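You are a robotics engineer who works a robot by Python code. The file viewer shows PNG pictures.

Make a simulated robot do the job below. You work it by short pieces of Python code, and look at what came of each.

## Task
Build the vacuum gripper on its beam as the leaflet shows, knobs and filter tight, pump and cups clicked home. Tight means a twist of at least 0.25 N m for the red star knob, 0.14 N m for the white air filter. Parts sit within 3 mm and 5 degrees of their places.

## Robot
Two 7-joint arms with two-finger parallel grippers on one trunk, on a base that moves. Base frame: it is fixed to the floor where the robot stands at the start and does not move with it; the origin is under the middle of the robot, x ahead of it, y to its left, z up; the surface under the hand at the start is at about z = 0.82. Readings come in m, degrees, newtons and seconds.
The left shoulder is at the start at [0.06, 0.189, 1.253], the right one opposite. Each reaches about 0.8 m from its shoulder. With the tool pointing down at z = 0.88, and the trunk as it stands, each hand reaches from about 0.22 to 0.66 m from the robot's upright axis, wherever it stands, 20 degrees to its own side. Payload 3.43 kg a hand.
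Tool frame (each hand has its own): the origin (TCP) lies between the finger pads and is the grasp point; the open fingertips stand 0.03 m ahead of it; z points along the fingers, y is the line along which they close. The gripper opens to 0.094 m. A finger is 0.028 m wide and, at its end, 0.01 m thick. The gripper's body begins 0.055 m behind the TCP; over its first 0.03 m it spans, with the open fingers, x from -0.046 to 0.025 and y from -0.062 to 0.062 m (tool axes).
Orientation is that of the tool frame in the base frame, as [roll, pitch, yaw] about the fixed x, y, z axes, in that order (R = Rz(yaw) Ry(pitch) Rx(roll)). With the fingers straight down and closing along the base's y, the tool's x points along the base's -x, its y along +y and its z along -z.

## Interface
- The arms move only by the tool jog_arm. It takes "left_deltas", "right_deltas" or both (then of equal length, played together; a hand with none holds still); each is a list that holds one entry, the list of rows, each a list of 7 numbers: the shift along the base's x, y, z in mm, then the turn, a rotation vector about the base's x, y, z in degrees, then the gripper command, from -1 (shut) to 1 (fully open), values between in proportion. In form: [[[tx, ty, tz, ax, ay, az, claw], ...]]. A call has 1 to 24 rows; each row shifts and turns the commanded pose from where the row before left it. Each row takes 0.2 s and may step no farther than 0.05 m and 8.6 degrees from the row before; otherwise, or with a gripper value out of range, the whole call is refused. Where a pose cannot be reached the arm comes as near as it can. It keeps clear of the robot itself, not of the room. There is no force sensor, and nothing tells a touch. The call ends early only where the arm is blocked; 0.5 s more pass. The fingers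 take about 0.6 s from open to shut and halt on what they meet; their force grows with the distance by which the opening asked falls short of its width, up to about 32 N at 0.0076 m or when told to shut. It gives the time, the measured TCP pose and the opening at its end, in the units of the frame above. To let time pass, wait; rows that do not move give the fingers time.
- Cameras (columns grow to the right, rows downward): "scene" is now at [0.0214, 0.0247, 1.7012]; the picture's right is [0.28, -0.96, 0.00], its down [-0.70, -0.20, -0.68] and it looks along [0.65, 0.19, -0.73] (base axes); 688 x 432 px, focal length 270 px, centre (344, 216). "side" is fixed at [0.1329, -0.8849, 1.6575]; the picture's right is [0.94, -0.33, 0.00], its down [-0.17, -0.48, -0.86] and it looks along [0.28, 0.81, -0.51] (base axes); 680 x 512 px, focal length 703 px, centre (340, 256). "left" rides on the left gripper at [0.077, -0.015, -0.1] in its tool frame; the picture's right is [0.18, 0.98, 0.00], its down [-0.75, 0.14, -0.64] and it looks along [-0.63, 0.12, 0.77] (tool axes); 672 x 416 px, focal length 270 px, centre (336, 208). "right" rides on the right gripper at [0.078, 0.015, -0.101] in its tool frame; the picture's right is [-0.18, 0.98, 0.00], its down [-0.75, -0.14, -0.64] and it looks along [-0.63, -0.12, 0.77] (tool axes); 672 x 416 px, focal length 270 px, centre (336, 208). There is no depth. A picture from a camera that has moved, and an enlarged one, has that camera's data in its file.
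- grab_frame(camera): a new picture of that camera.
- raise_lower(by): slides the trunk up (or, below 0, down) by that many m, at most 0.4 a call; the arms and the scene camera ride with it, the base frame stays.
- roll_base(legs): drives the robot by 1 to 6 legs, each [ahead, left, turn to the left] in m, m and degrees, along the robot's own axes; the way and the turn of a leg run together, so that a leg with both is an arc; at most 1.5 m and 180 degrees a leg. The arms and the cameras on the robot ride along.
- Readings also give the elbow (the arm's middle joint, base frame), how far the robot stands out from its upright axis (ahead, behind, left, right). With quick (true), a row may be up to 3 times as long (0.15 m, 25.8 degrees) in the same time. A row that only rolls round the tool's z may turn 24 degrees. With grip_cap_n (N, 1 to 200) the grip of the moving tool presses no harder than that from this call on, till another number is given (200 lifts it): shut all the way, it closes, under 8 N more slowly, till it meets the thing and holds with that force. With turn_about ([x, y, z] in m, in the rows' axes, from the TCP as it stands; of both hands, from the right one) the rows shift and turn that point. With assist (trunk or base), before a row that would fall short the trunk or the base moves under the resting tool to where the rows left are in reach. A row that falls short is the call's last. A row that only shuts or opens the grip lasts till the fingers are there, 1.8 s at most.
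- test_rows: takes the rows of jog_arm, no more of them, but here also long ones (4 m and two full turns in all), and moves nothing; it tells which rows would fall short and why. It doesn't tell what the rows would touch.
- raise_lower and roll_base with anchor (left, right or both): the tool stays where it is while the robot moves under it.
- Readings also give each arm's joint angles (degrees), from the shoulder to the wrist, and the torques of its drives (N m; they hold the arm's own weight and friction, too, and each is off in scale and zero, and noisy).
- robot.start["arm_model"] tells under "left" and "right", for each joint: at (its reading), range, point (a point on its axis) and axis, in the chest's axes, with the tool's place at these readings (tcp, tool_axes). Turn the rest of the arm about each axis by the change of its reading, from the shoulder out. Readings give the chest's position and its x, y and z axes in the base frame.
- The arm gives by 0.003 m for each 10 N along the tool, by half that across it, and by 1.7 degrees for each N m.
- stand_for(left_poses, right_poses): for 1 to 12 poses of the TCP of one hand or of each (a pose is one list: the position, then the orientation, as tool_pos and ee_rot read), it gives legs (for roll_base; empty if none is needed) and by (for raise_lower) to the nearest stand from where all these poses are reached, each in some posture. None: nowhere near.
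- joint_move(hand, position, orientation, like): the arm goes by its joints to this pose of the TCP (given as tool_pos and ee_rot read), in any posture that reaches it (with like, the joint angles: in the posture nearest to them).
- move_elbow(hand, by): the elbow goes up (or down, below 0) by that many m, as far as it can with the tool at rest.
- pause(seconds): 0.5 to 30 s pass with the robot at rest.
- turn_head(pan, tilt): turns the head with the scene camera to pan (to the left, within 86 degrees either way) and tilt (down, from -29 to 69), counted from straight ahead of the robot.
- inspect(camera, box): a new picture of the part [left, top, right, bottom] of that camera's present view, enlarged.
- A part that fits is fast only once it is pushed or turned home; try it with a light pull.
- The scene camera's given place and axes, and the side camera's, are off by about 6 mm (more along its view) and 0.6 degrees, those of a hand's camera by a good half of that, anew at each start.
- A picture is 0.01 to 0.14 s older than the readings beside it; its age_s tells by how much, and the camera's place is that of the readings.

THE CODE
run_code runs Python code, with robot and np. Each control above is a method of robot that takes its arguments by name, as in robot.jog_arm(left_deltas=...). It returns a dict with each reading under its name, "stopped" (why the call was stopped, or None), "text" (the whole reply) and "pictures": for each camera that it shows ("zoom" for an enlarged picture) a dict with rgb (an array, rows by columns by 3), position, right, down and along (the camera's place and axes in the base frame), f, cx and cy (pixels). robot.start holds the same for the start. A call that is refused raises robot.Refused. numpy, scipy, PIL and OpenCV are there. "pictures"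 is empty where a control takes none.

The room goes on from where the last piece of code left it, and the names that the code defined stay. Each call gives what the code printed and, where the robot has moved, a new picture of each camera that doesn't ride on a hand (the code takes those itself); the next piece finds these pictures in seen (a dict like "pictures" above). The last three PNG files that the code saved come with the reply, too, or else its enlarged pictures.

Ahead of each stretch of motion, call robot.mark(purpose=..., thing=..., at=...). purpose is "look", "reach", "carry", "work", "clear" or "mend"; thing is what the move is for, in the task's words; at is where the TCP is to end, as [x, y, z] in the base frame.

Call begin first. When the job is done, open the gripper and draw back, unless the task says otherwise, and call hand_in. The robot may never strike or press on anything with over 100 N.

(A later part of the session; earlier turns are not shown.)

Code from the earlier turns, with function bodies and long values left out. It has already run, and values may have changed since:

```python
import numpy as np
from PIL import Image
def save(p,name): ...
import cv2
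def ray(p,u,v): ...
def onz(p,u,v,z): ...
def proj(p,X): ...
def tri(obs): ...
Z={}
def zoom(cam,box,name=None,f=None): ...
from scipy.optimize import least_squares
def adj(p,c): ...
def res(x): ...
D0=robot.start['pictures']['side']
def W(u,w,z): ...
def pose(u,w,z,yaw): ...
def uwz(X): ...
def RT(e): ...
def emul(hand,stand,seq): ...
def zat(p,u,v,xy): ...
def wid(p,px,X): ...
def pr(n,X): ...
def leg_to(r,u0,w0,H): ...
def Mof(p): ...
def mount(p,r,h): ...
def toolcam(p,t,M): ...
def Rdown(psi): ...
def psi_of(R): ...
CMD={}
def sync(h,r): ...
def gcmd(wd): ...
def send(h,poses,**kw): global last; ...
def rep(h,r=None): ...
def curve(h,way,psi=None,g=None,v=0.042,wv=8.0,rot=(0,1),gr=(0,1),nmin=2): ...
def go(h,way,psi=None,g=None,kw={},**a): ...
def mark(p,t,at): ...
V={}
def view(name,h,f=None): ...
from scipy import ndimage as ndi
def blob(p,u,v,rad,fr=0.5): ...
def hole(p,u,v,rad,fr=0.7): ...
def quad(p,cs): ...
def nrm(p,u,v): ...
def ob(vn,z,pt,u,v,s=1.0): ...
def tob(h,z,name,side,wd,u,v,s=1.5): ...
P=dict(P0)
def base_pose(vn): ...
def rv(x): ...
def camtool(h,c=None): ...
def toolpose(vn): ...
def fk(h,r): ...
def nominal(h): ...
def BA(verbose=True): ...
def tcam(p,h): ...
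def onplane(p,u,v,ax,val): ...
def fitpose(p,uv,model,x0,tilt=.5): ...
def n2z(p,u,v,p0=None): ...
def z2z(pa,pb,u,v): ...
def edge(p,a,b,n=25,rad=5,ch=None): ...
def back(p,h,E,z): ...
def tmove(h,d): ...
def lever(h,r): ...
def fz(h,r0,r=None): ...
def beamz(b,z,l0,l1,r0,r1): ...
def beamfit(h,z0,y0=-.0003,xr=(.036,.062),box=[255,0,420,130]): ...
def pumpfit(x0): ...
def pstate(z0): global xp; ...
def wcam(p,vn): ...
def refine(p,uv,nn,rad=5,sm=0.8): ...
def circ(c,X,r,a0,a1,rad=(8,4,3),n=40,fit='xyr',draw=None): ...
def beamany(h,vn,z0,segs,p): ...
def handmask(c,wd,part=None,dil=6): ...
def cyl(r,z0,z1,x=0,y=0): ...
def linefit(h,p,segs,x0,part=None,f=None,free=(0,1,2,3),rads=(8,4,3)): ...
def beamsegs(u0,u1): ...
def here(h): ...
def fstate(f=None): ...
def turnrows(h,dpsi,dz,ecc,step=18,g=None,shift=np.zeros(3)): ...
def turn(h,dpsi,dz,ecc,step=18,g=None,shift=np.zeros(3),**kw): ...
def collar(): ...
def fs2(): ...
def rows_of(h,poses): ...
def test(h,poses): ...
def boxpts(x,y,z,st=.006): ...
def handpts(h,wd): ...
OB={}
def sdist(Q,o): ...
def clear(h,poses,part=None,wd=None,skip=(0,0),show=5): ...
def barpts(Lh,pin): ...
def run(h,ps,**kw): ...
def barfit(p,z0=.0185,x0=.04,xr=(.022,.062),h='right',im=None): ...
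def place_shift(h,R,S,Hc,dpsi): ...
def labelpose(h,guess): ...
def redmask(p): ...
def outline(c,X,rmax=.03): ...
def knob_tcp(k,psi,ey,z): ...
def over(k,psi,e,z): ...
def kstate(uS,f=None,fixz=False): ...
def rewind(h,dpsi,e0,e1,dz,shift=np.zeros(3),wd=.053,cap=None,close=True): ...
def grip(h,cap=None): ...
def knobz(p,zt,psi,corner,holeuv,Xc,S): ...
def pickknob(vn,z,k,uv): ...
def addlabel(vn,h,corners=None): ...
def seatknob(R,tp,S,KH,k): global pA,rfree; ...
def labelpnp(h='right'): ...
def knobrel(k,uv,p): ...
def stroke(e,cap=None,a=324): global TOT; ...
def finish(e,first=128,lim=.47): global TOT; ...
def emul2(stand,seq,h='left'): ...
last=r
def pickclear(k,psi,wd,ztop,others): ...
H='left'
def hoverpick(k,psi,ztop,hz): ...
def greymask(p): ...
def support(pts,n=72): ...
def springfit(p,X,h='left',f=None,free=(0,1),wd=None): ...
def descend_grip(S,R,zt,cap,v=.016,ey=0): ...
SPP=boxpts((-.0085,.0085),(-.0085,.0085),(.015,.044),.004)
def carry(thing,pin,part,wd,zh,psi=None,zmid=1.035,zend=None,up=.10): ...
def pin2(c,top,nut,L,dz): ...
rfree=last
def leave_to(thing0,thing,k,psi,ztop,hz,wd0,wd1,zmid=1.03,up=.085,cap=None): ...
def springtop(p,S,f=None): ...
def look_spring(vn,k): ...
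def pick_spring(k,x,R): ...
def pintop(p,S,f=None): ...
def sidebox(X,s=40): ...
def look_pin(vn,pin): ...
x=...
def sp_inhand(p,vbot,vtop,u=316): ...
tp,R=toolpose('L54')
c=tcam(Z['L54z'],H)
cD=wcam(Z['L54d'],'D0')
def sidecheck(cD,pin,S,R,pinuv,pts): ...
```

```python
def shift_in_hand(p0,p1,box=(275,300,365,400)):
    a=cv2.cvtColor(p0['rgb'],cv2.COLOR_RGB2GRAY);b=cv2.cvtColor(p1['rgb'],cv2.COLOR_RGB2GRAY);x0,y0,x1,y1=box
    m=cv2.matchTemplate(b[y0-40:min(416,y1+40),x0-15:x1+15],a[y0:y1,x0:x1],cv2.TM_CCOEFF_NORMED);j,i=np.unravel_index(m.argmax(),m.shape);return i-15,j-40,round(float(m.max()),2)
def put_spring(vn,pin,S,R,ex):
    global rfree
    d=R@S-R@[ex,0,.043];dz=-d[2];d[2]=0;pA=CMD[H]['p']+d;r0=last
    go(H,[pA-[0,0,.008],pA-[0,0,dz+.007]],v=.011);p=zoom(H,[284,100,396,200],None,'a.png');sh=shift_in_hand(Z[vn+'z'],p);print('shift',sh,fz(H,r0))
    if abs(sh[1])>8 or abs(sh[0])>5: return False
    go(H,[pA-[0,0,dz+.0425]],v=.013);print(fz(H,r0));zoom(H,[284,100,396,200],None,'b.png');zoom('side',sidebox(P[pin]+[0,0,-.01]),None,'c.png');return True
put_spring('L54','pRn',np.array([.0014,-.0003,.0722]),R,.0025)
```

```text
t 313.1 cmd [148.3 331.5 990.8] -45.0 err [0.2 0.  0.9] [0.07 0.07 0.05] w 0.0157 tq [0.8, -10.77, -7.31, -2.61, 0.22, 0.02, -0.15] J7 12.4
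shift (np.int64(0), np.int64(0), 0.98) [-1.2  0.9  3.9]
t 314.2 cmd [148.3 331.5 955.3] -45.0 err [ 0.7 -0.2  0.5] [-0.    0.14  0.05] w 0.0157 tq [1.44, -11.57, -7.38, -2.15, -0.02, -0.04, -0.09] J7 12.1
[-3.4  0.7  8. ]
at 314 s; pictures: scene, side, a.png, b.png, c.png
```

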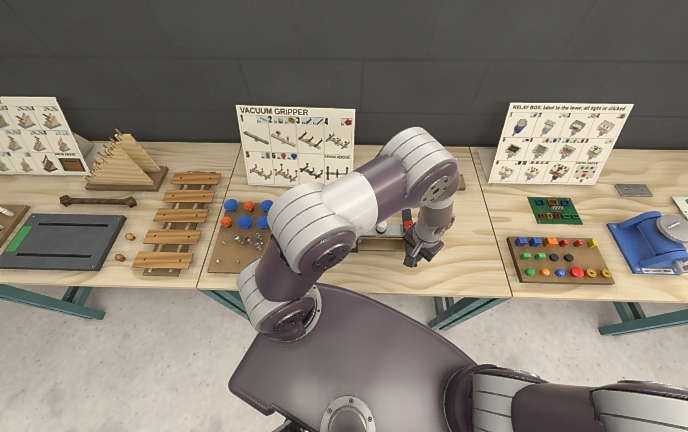

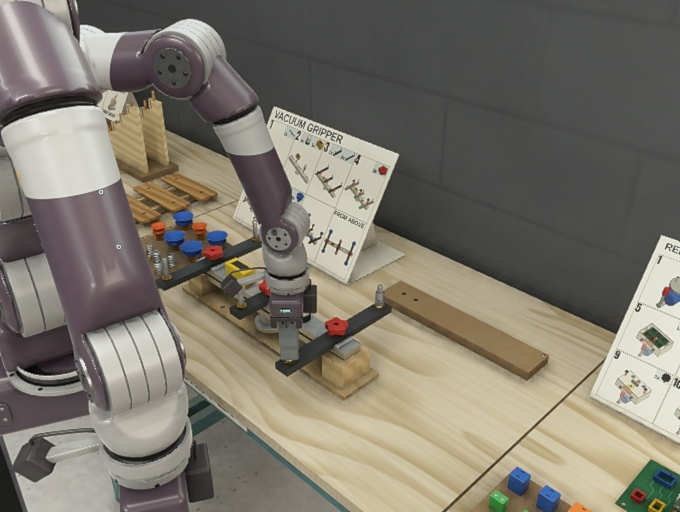

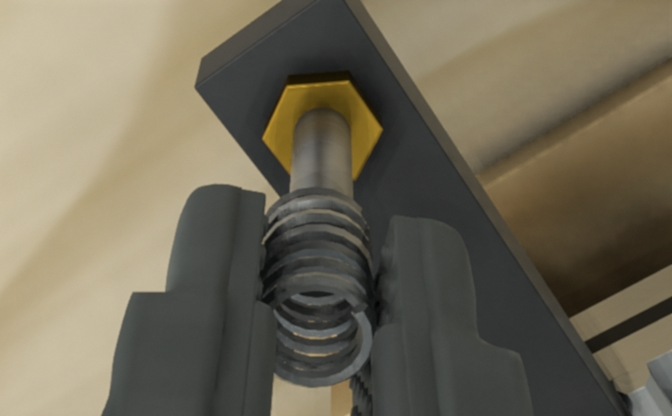

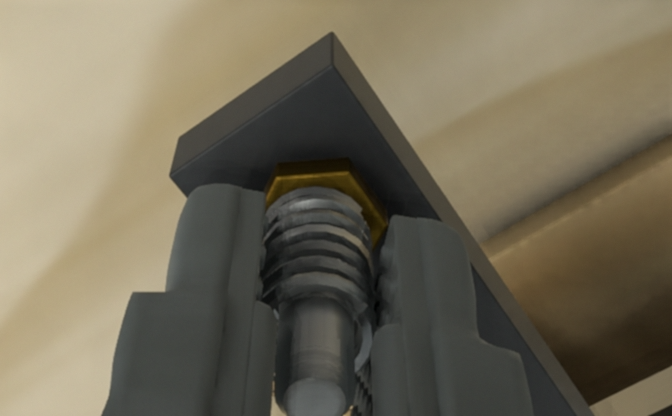

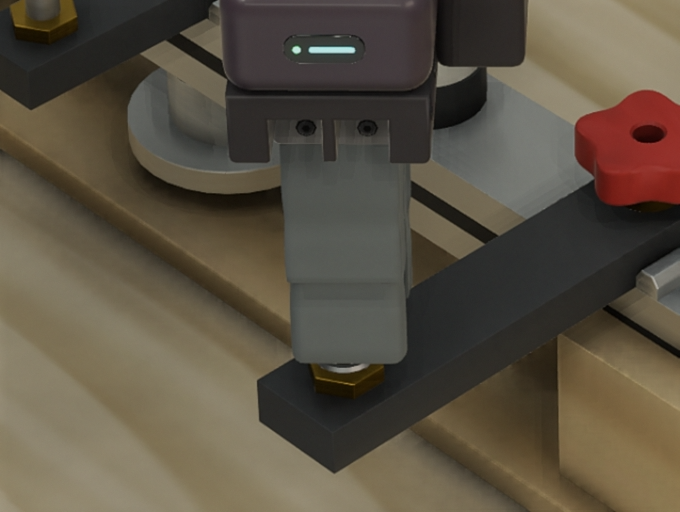

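```python
def bestpsi(k,wd,ztop,need=.007):
    oth=[o for o in OB if o!=k and(o[:3]=='cup' or o[:2]=='sp')];L=[(ps_,pickclear(k,ps_,wd,ztop,oth)) for ps_ in(-45,-40,-50,-35,-55,-30,-60,-25)]
    ok=[l for l in L if l[1]>=need];b=ok[0] if ok else max(L,key=lambda l:l[1]);return b[0],round(b[1]*1000,1)
print({k:bestpsi(k,.028,.015) for k in('sp1','sp2','sp3','sp4')})
OFF=W(.0005,-.001,.001)
if leave_to('spring','spring','sp4',bestpsi('sp4',.028,.015)[0],.015,.04,.028,.028):
    x,R,S=look_spring('L55','sp4');zoom('side',[270,270,400,375],None,'c.png')
```

```text
{'sp1': (-30, np.float64(6.9)), 'sp2': (-30, np.float64(7.2)), 'sp3': (-55, np.float64(8.1)), 'sp4': (-55, np.float64(8.3))}
clear [('pRn', np.float64(5.8), 0), ('cupB3', np.float64(18.3), 20), ('barR', np.float64(20.8), 0), ('sp4', np.float64(23.9), 20)]
21 every row is in reach
t 320.1 cmd [-440.4  419.9  911.8] -55.0 err [ 0.2 -1.1  0.1] [-0.09  0.3   0.05] w 0.0274 tq [1.08, -12.61, -7.43, -2.45, 0.0, -0.07, -0.08] J7 -97.7
expected [-0.4046 -0.2563 54.4417] seen [-0.3472  0.8674 54.4417] 1.04
at 320 s; pictures: scene, side, a.png, b.png, c.png
```

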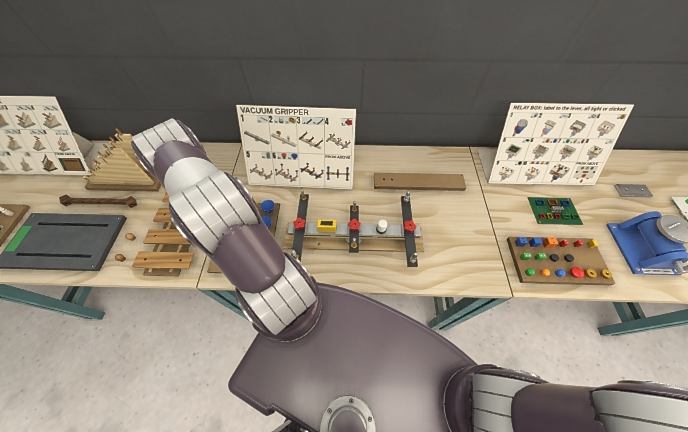

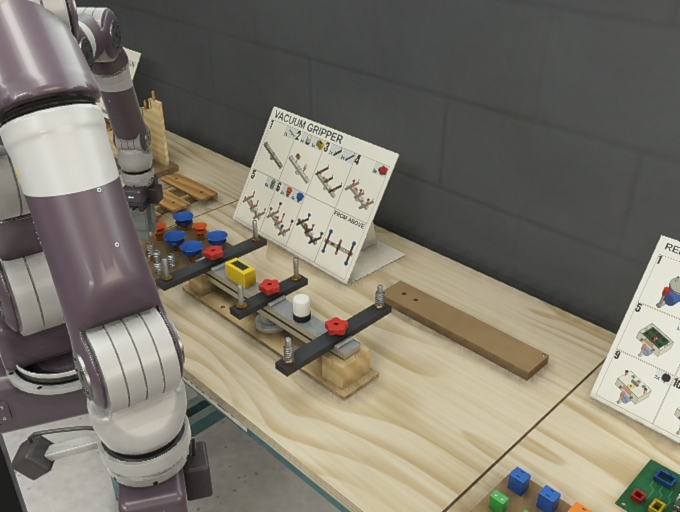

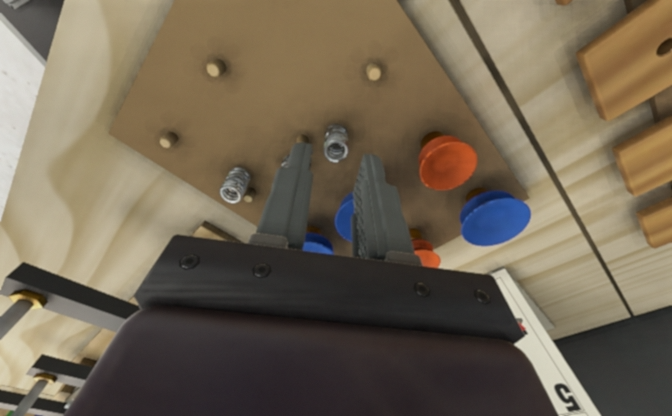

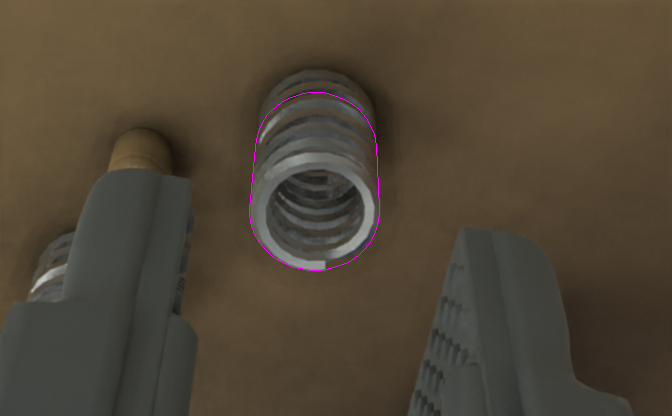

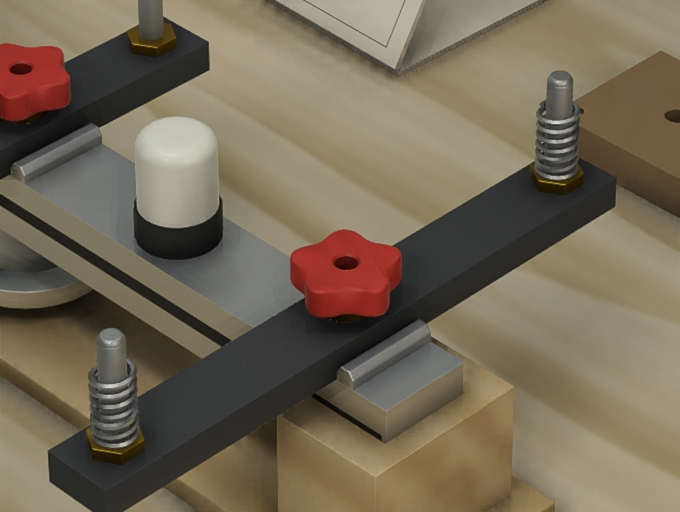

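```python
pick_spring('sp4',x-[0,0,.0005],R)
OFF=W(.0004,0,.0008)
if carry('spring','pMf',SPP,.016,1.028,psi=-45,zend=.954): x,R,S=look_pin('L56','pMf')
```

```text
t 321.3 cmd [-440.8  420.8  872.9] -55.0 err [-1.1 -0.5  1.7] [-0.03  0.22  0.05] w 0.0274 tq [1.11, -12.83, -6.83, -1.87, -0.1, -0.06, -0.07] J7 -97.6
t 322.5 cmd [-440.8  420.8  872.9] -55.0 err [-0.1 -1.1 -0.6] [-0.11  0.16  0.05] w 0.0159 tq [0.52, -11.82, -7.04, -2.59, 0.1, -0.13, -0.08] J7 -97.8
clear [('peg1', np.float64(9.4), 1), ('tray2', np.float64(9.8), 1), ('sp3', np.float64(10.7), 1), ('cupB3', np.float64(11.0), 1)]
16 every row is in reach
t 326.7 cmd [ -34.8  509.3 1027.2] -45.0 err [-1.3  0.7  1. ] [-0.21  0.21  0.05] w 0.0158 tq [1.59, -11.38, -8.02, -3.39, -0.08, 0.02, -0.09] J7 -25.9
expected [-0.6009 -1.1769 73.9272] seen [-1.7197 -1.1139 73.9272] 0.038 tilt [-0.0038 -0.0032 -1.    ]
at 327 s; pictures: scene, side, a.png, b.png, c.png
```

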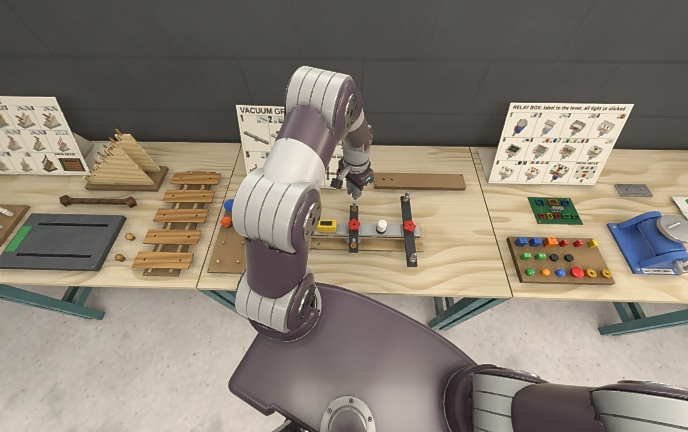

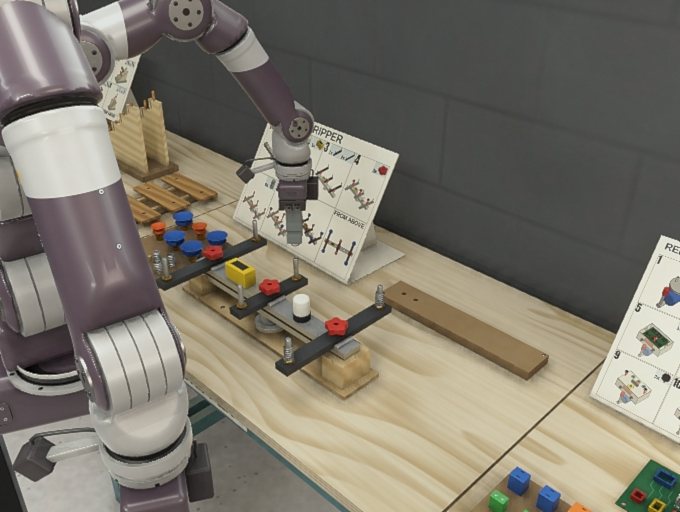

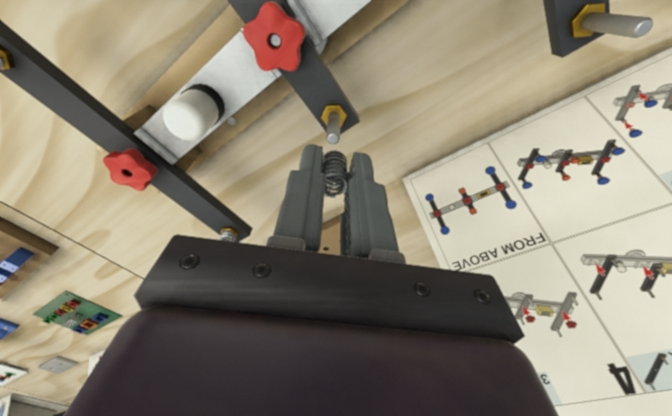

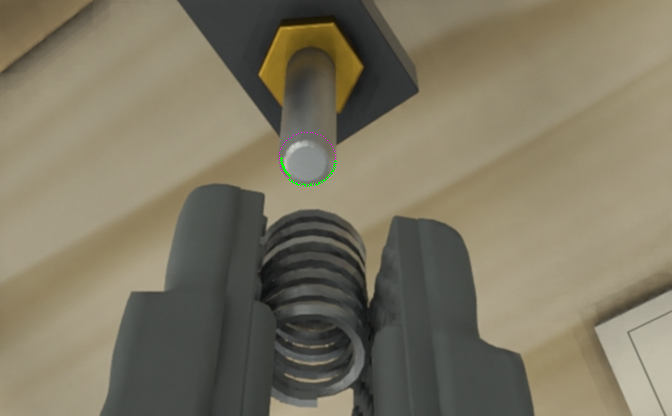

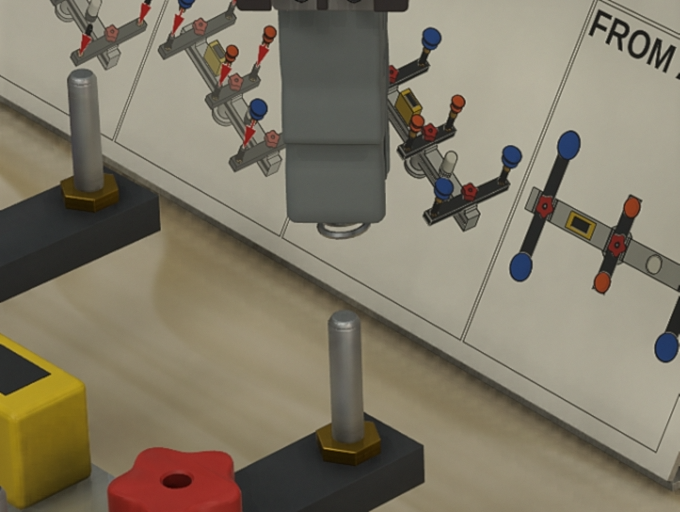

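```python
def fuse(vn,pin,pinuv,spin,sstep,part=None,zpart=.042):
    tp,R=toolpose(vn);c=tcam(Z[vn+'z'],H);cD=wcam(Z[vn+'d'],'D0');S0=R.T@(P[pin]-tp);wd=V[vn]['r'][H+'_width'];o=np.array(spin)-proj(cD,P[pin])
    def f(x):
        t=P[pin]-R@x[:3];r=[(proj(c,x[:3])-pinuv)/1.2,(proj(cD,t+R@[0,-wd/2-.0145,.0016])+o-sstep)/1.5,[(x[2]-S0[2]+.0008)/.001]]
        r.append([(proj(cD,t+R@[x[3],0,zpart])[0]+o[0]-part)/1.2] if part else [x[3]]);return np.concatenate(r)
    s=least_squares(f,np.r_[S0,0],x_scale=.001);print('pin',np.round(s.x[:3]*1000,2),'part x',round(s.x[3]*1000,2),'res',np.round(s.fun,1));return s.x[:3],s.x[3],R
S,ex,R=fuse('L56','pMf',(306,161.5),(344.5,317.5),(333.5,145),343.5);eh=np.mean(sp_inhand(Z['L56z'],210,406))+.00035;print('hand x',eh*1000)
if abs(ex-eh)<.0012: put_spring('L56','pMf',S,R,(ex+eh)/2)
```

```text
pin [-0.68 -1.5  72.61] part x -1.08 res [-0.  -0.6 -1.1  0.4 -0.5  0. ]
hand x -0.6689528831207883
t 328.1 cmd [-33.9 508.  990.6] -45.0 err [0.5 0.2 0.2] [-0.14  0.28  0.05] w 0.0158 tq [1.34, -11.98, -7.51, -2.72, 0.0, -0.01, -0.05] J7 -25.5
shift (np.int64(0), np.int64(0), 0.98) [-1.5  1.6  4.2]
t 329.3 cmd [-33.9 508.  955.1] -45.0 err [0.1 0.9 0.4] [-0.21  0.21  0.15] w 0.0158 tq [-0.13, -11.39, -7.38, -2.74, 0.37, -0.04, -0.12] J7 -25.4
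[-0.   2.1  4.5]
at 329 s; pictures: scene, side, a.png, b.png, c.png
```

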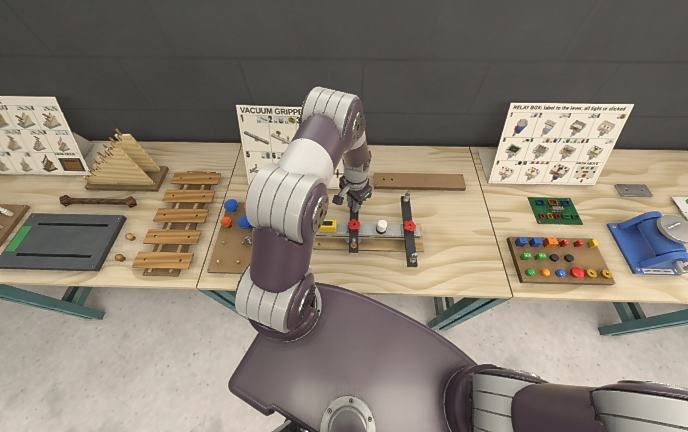

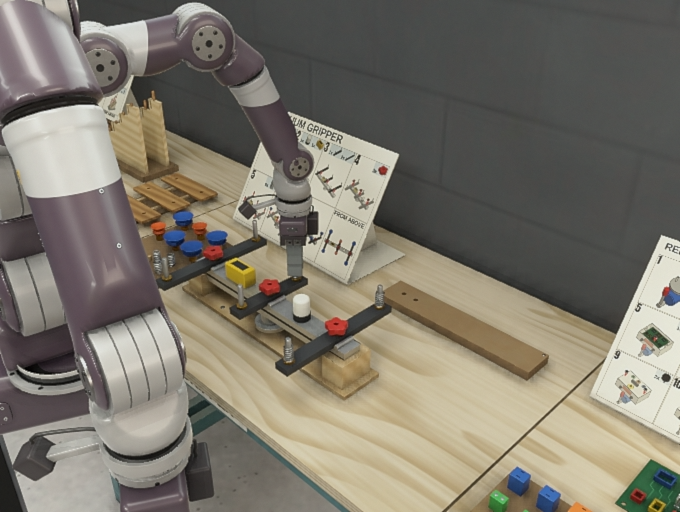

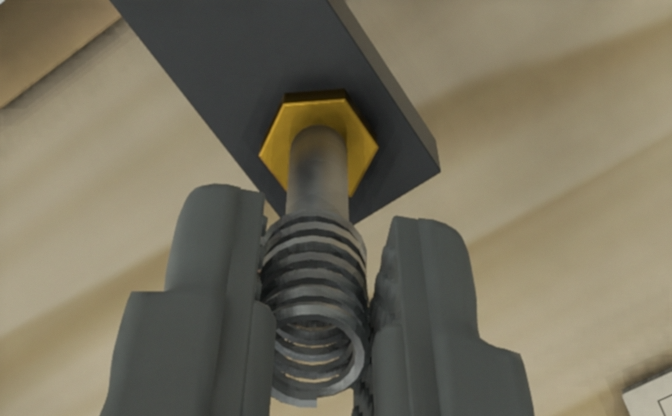

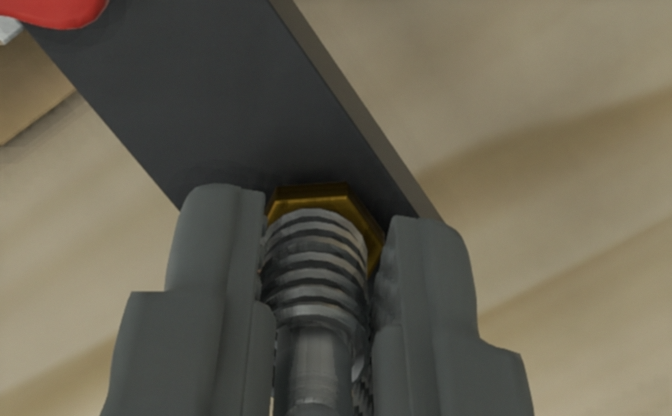

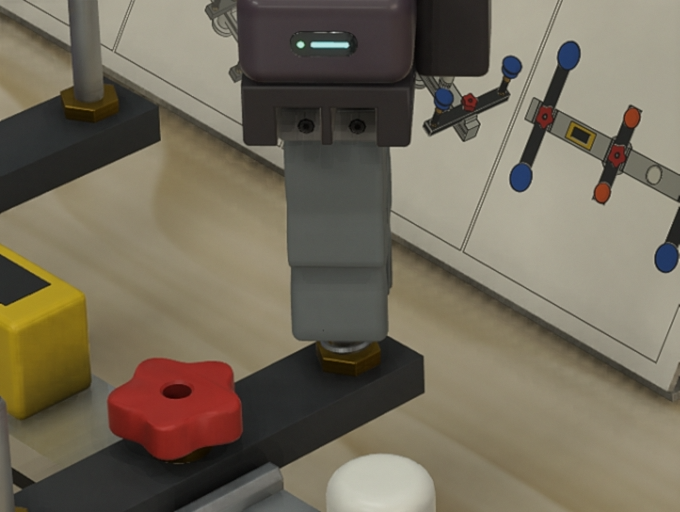

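```python
print({k:bestpsi(k,.028,.015) for k in('sp1','sp2','sp3')})
OFF=W(0,-.001,.001)
if leave_to('spring','spring','sp3',bestpsi('sp3',.028,.015)[0],.015,.04,.028,.028):
    x,R,S=look_spring('L57','sp3');zoom('side',[225,240,335,330],None,'c.png')
```

```text
{'sp1': (-30, np.float64(6.9)), 'sp2': (-30, np.float64(7.2)), 'sp3': (-45, np.float64(8.6))}
clear [('pMf', np.float64(5.3), 0), ('kM', np.float64(18.5), 0), ('cupB3', np.float64(19.6), 14), ('barM', np.float64(21.0), 0)]
15 every row is in reach
t 333.7 cmd [-398.5  413.7  912.1] -45.0 err [ 2.4  0.4 -1. ] [-0.14  0.14  0.05] w 0.028 tq [1.34, -11.16, -7.11, -2.07, -0.1, -0.04, -0.09] J7 -83.1
expected [ 3.0019  0.7596 53.3815] seen [ 2.3135  0.9254 53.3815] 1.54
at 334 s; pictures: scene, side, a.png, b.png, c.png
```

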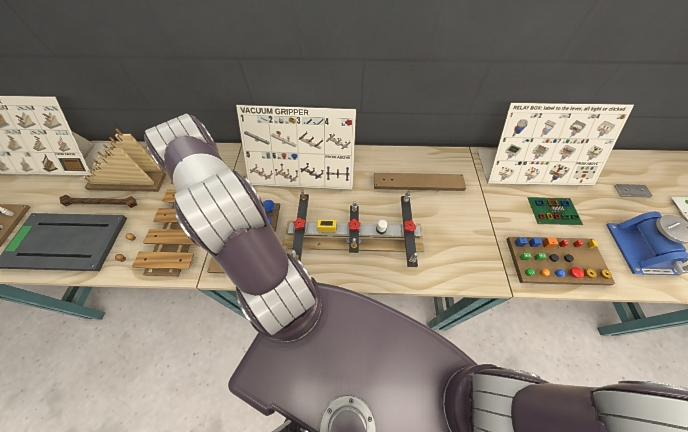

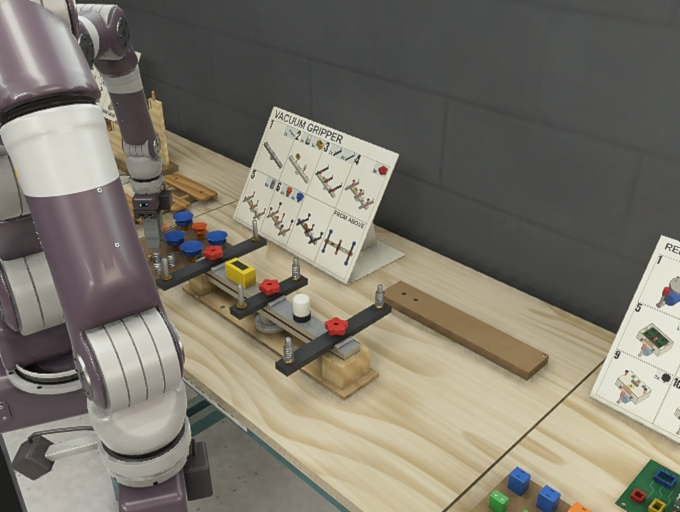

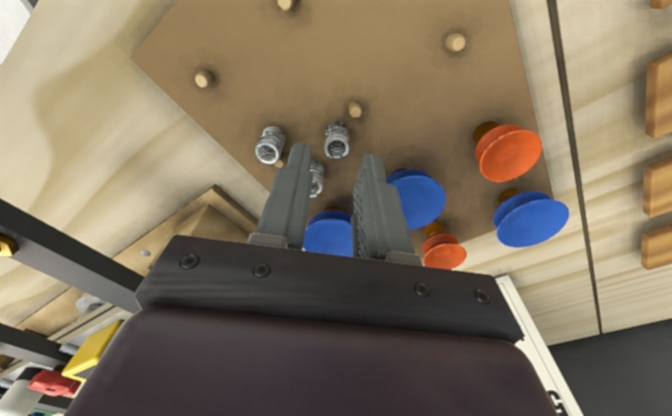

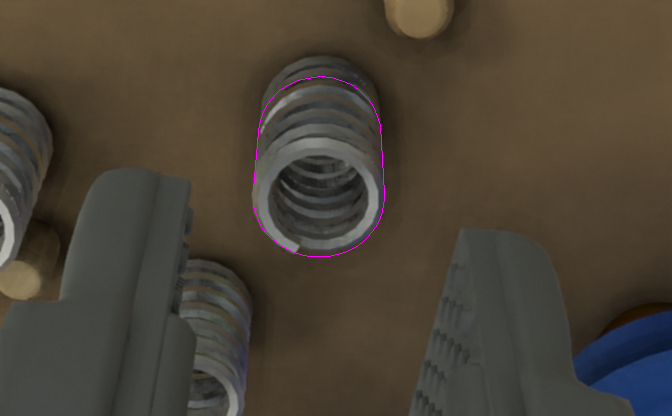

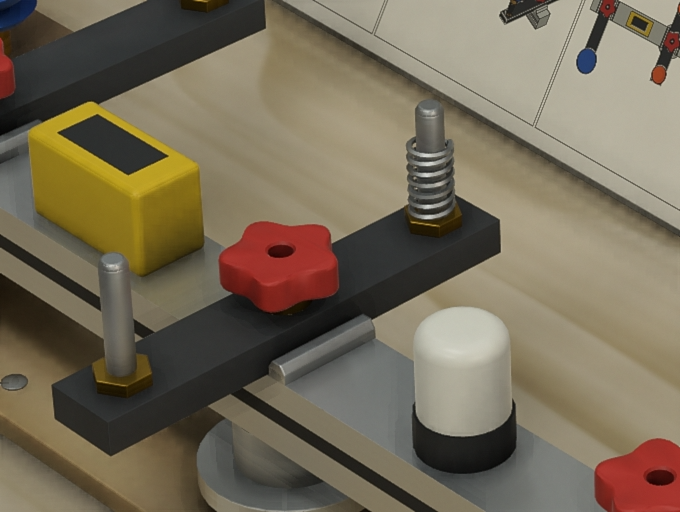

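```python
pick_spring('sp3',x,R)
OFF=W(.0002,0,.0006)
if carry('spring','pMn',SPP,.016,1.028,psi=-45,zend=.954): x,R,S=look_pin('L58','pMn')
```

```text
t 334.9 cmd [-400.9  412.7  873.7] -45.0 err [0.9 0.  1.4] [-0.21  0.07  0.05] w 0.028 tq [1.79, -11.87, -6.5, -1.65, -0.06, -0.03, -0.11] J7 -83.6
t 336.4 cmd [-400.9  412.7  873.7] -45.0 err [ 0.9 -0.2  1.1] [-0.07  0.07  0.05] w 0.0161 tq [1.89, -12.11, -6.38, -1.64, -0.19, -0.02, -0.06] J7 -83.6
clear [('peg1', np.float64(6.5), 1), ('tray2', np.float64(10.8), 1), ('sp1', np.float64(13.0), 1), ('cupB3', np.float64(17.4), 1)]
15 every row is in reach
t 340.6 cmd [ -34.   372.9 1027.4] -45.0 err [ 1.3 -0.5  1.3] [-0.14  0.14  0.05] w 0.016 tq [2.14, -7.57, -6.68, -2.06, 0.07, 0.1, -0.11] J7 -16.8
expected [-0.0803  0.7714 74.5705] seen [-1.0383  0.9814 74.5705] 0.114 tilt [-0.0025 -0.0035 -1.    ]
at 341 s; pictures: scene, side, a.png, b.png, c.png
```

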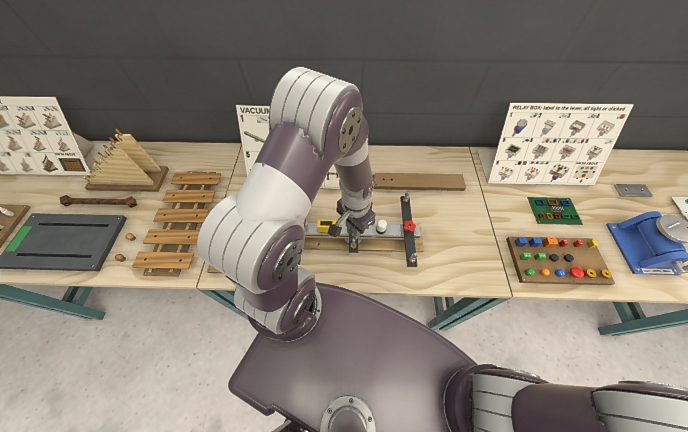

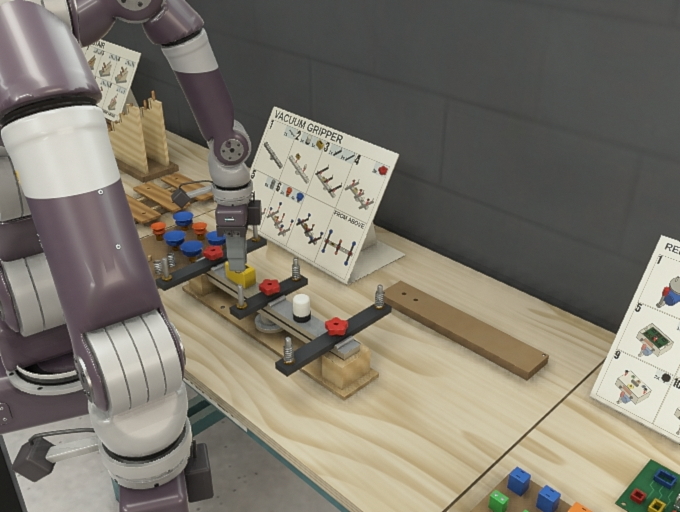

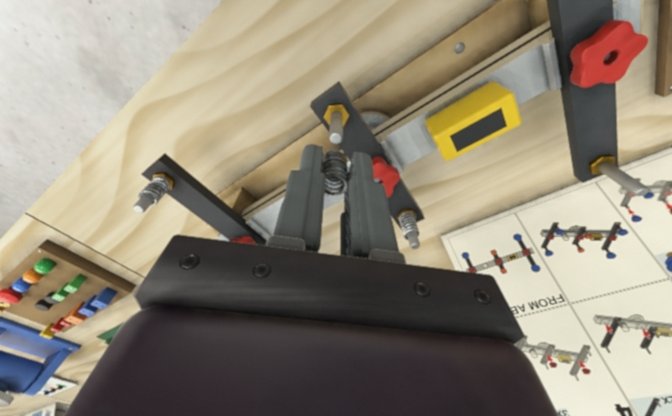

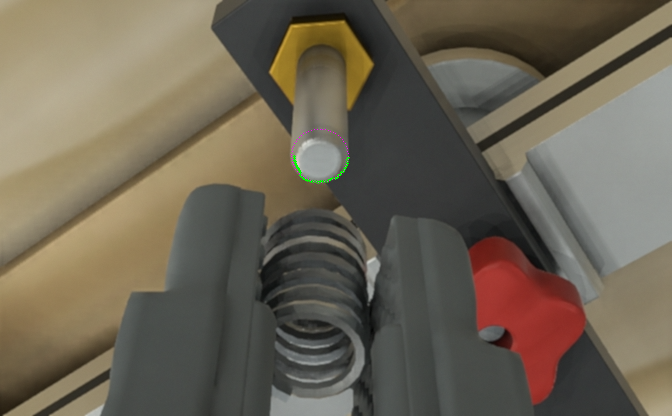

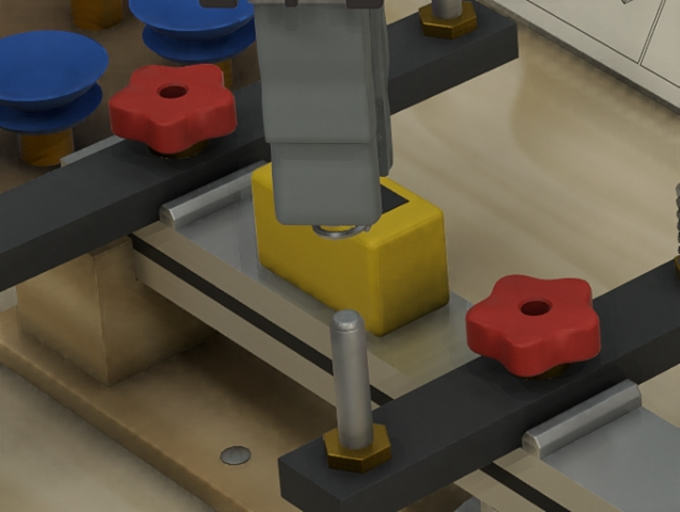

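```python
S,ex,R=fuse('L58','pMn',(319.5,160),(345.5,317.5),(320,143),340.5);eh=np.mean(sp_inhand(Z['L58z'],209,400))+.00035;print('hand x',eh*1000)
if abs(ex-eh)<.0014: put_spring('L58','pMn',S,R,(ex+eh)/2)
```

```text
pin [-0.08  0.69 73.03] part x -0.83 res [-0.2 -1.1 -1.9  0.9 -0.7 -0. ]
hand x -0.08714066950442666
t 341.8 cmd [-34.9 373.  990.4] -45.0 err [0.9 0.6 0.8] [-0.07  0.21  0.05] w 0.016 tq [1.49, -8.45, -6.6, -1.97, 0.04, 0.0, -0.1] J7 -16.8
shift (np.int64(0), np.int64(0), 0.99) [-3.2  0.3  1. ]
t 342.9 cmd [-34.9 373.  954.9] -45.0 err [0.8 0.2 1. ] [-0.35  0.21  0.15] w 0.0161 tq [1.63, -8.83, -6.1, -0.93, -0.06, -0.05, -0.09] J7 -16.9
[-4.6  2.5 16.7]
at 343 s; pictures: scene, side, a.png, b.png, c.png
```

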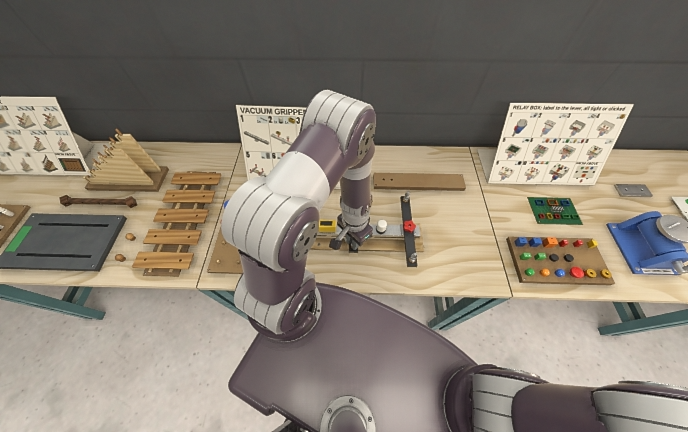

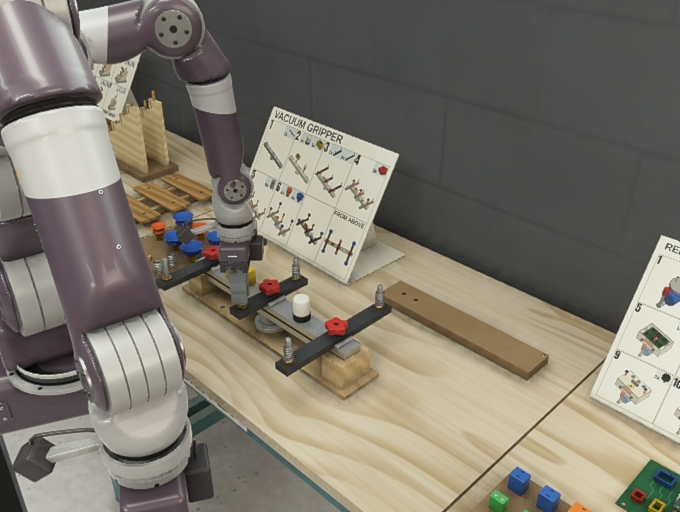

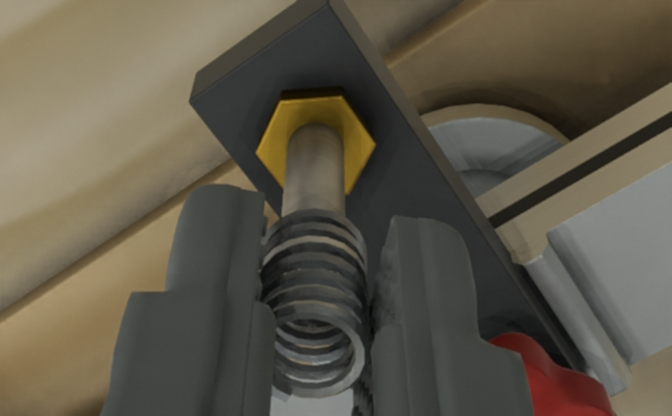

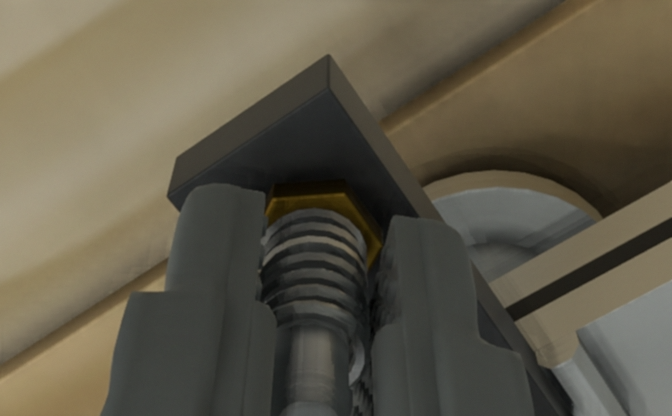

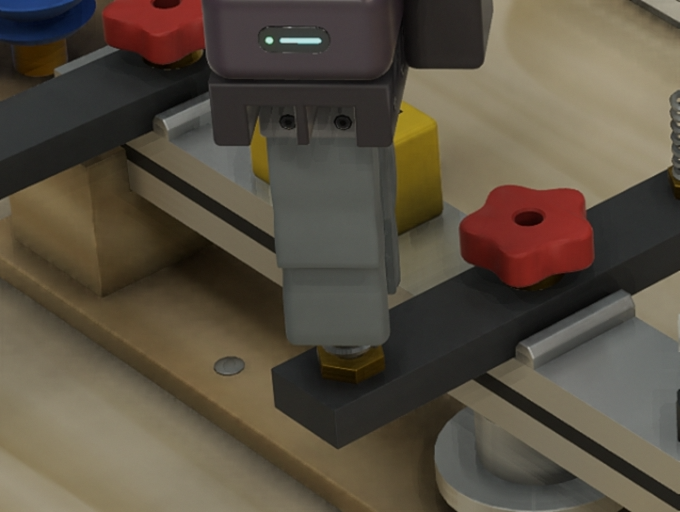

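```python
print({k:bestpsi(k,.028,.015) for k in('sp1','sp2')})
OFF=W(.0005,-.0005,.0008)
if leave_to('spring','spring','sp2',bestpsi('sp2',.028,.015)[0],.015,.04,.028,.028):
    x,R,S=look_spring('L59','sp2');zoom('side',[225,240,335,330],None,'c.png')
```

```text
{'sp1': (-25, np.float64(9.1)), 'sp2': (-30, np.float64(7.2))}
clear [('pMn', np.float64(7.0), 0), ('barM', np.float64(20.6), 0), ('kM', np.float64(21.0), 0), ('sp2', np.float64(24.3), 13)]
14 every row is in reach
t 347.2 cmd [-359.2  390.3  912.4] -30.0 err [-2.2 -1.   2.2] [-0.04  0.14  0.05] w 0.0278 tq [1.13, -10.49, -6.48, -1.42, -0.06, 0.01, -0.07] J7 -65.9
expected [-1.3626 -2.1014 55.9744] seen [-1.3451 -1.5571 55.9744] 0.97
at 347 s; pictures: scene, side, a.png, b.png, c.png
```

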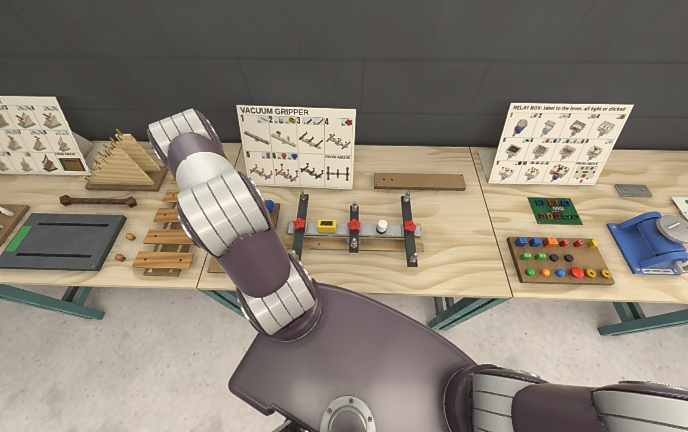

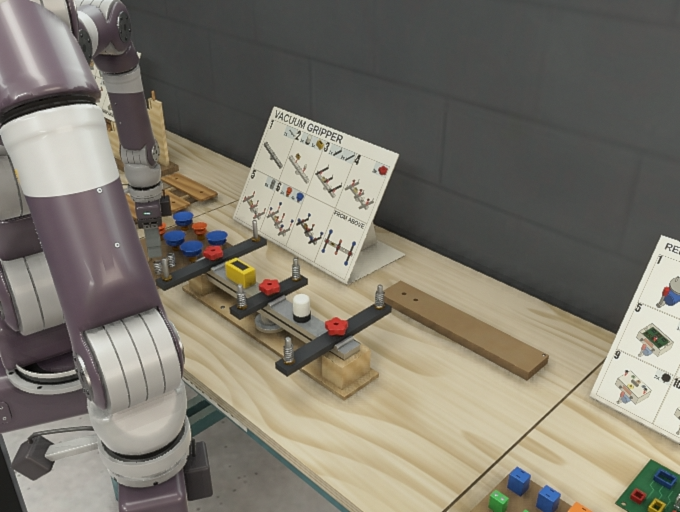

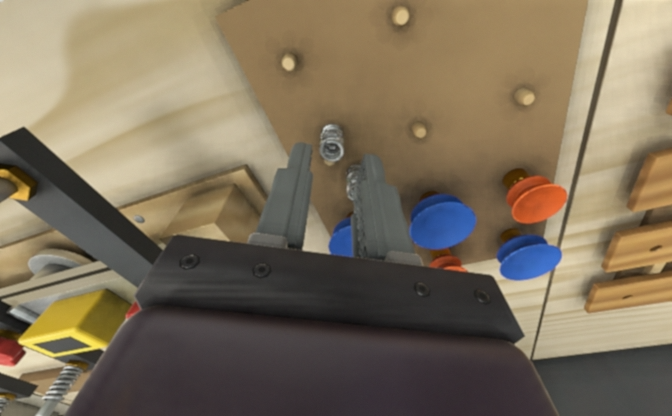

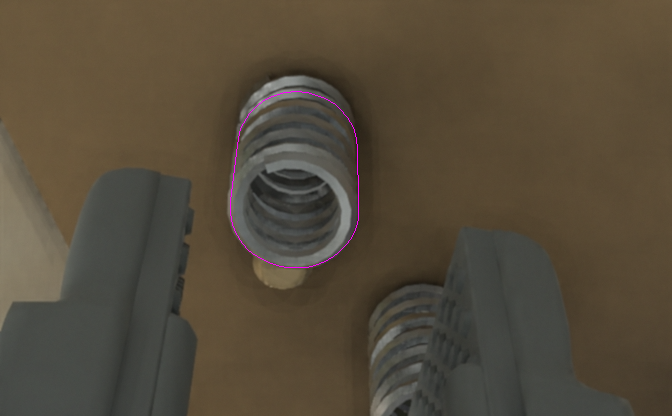

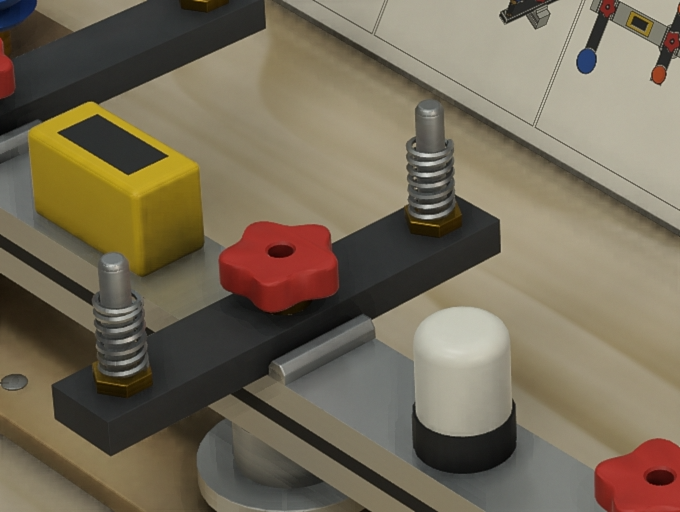

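```python
pick_spring('sp2',x-[0,0,.0008],R)
OFF=W(0,-.0004,.001)
if carry('spring','pLn',SPP,.016,1.028,psi=-50,zend=.954): x,R,S=look_pin('L60','pLn')
print(last['left_joint angles'])
```

```text
t 348.4 cmd [-357.3  390.7  872.2] -30.0 err [0.3 0.6 0.2] [-0.26  0.15  0.05] w 0.0278 tq [0.93, -10.96, -6.18, -1.02, 0.06, -0.07, -0.08] J7 -65.0
t 349.7 cmd [-357.3  390.7  872.2] -30.0 err [0.  0.3 0.4] [-0.26  0.15  0.05] w 0.0156 tq [2.41, -10.36, -5.1, -0.32, 0.05, 0.03, -0.11] J7 -65.0
clear [('peg0', np.float64(6.2), 1), ('sp1', np.float64(7.9), 1), ('tray2', np.float64(14.9), 1), ('table', np.float64(27.3), 1)]
9 every row is in reach
t 351.9 cmd [-213.8  328.7 1027. ] -50.0 err [-0.2 -0.5  1.8] [0.02 0.28 0.15] w 0.0156 tq [0.59, -5.25, -5.53, -1.49, 0.03, -0.03, -0.11] J7 -62.4
expected [-0.0884 -0.0566 74.5484] seen [ 0.4563  0.9903 74.5484] 0.15 tilt [-0.0034 -0.0004 -1.    ]
[38.2, -3.6, 48.9, 125.6, -0.9, 9.1, -62.4]
at 352 s; pictures: scene, side, a.png, b.png, c.png
```

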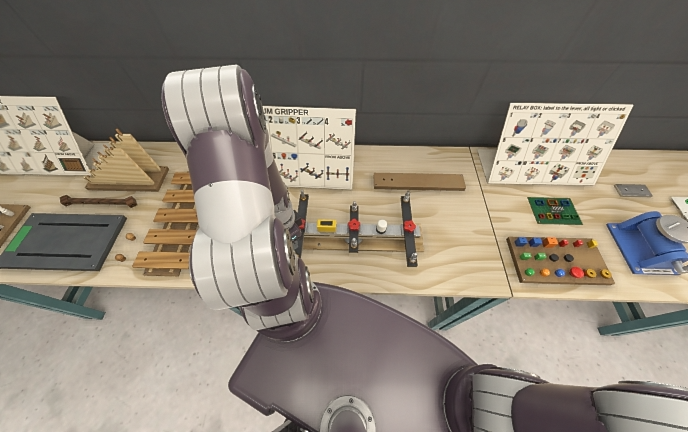

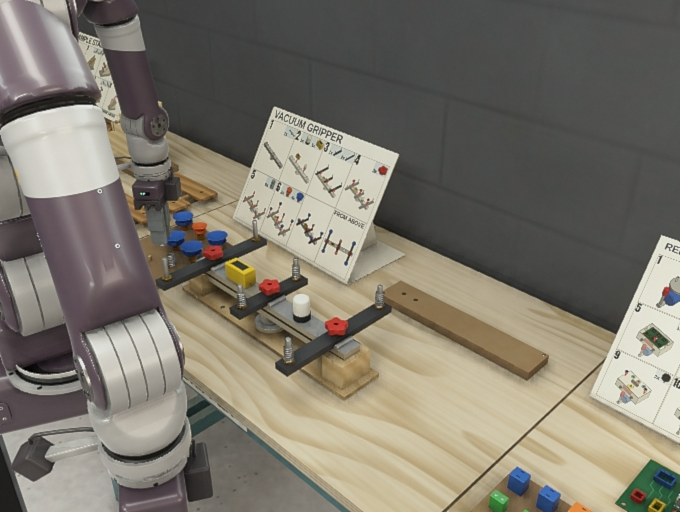

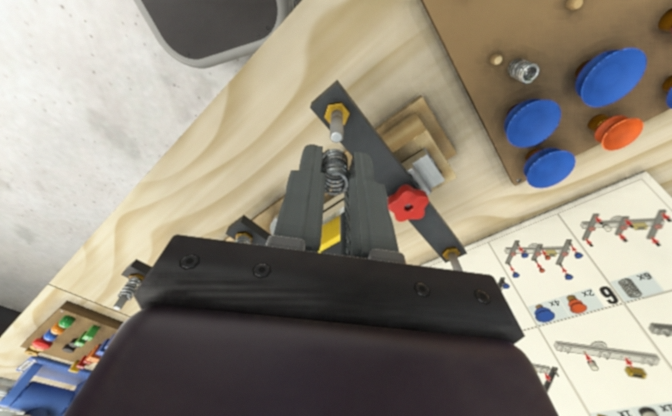

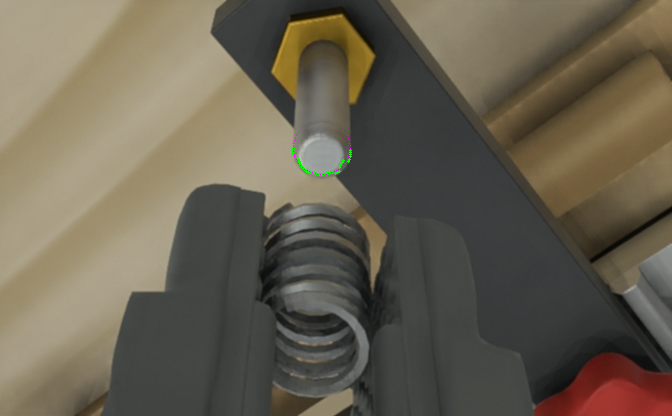

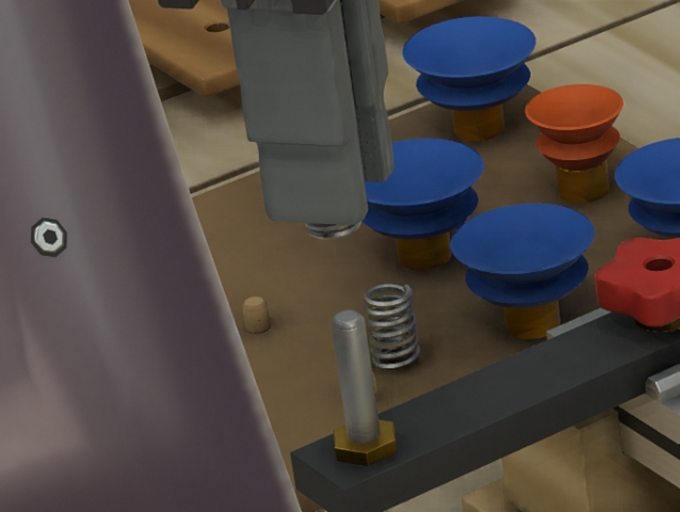

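```python
S,ex,R=fuse('L60','pLn',(322,155),(347.5,317),(297.5,143),333);eh=np.mean(sp_inhand(Z['L60z'],203,396))+.00035;print('hand x',eh*1000)
if abs(ex-eh)<.0014: put_spring('L60','pLn',S,R,(ex+eh)/2)
```

```text
pin [ 0.5   0.95 73.88] part x 0.62 res [-0.5 -1.1 -2.1  1.5  0.1 -0. ]
hand x 0.7178138326794617
t 353.4 cmd [-214.4  329.6  989.1] -50.0 err [ 1.5 -0.9  1.9] [-0.05  0.22  0.05] w 0.0156 tq [2.23, -6.01, -5.5, -1.25, -0.12, -0.14, -0.05] J7 -60.3
shift (np.int64(0), np.int64(0), 0.88) [-3.7  0.2  5.1]
t 354.7 cmd [-214.4  329.6  953.6] -50.0 err [ 1.6 -1.3  0.4] [0.09 0.21 0.05] w 0.0156 tq [1.57, -5.0, -4.61, 0.03, -0.04, 0.23, -0.1] J7 -57.9
[ 1.2  4.6 37.7]
at 355 s; pictures: scene, side, a.png, b.png, c.png
```

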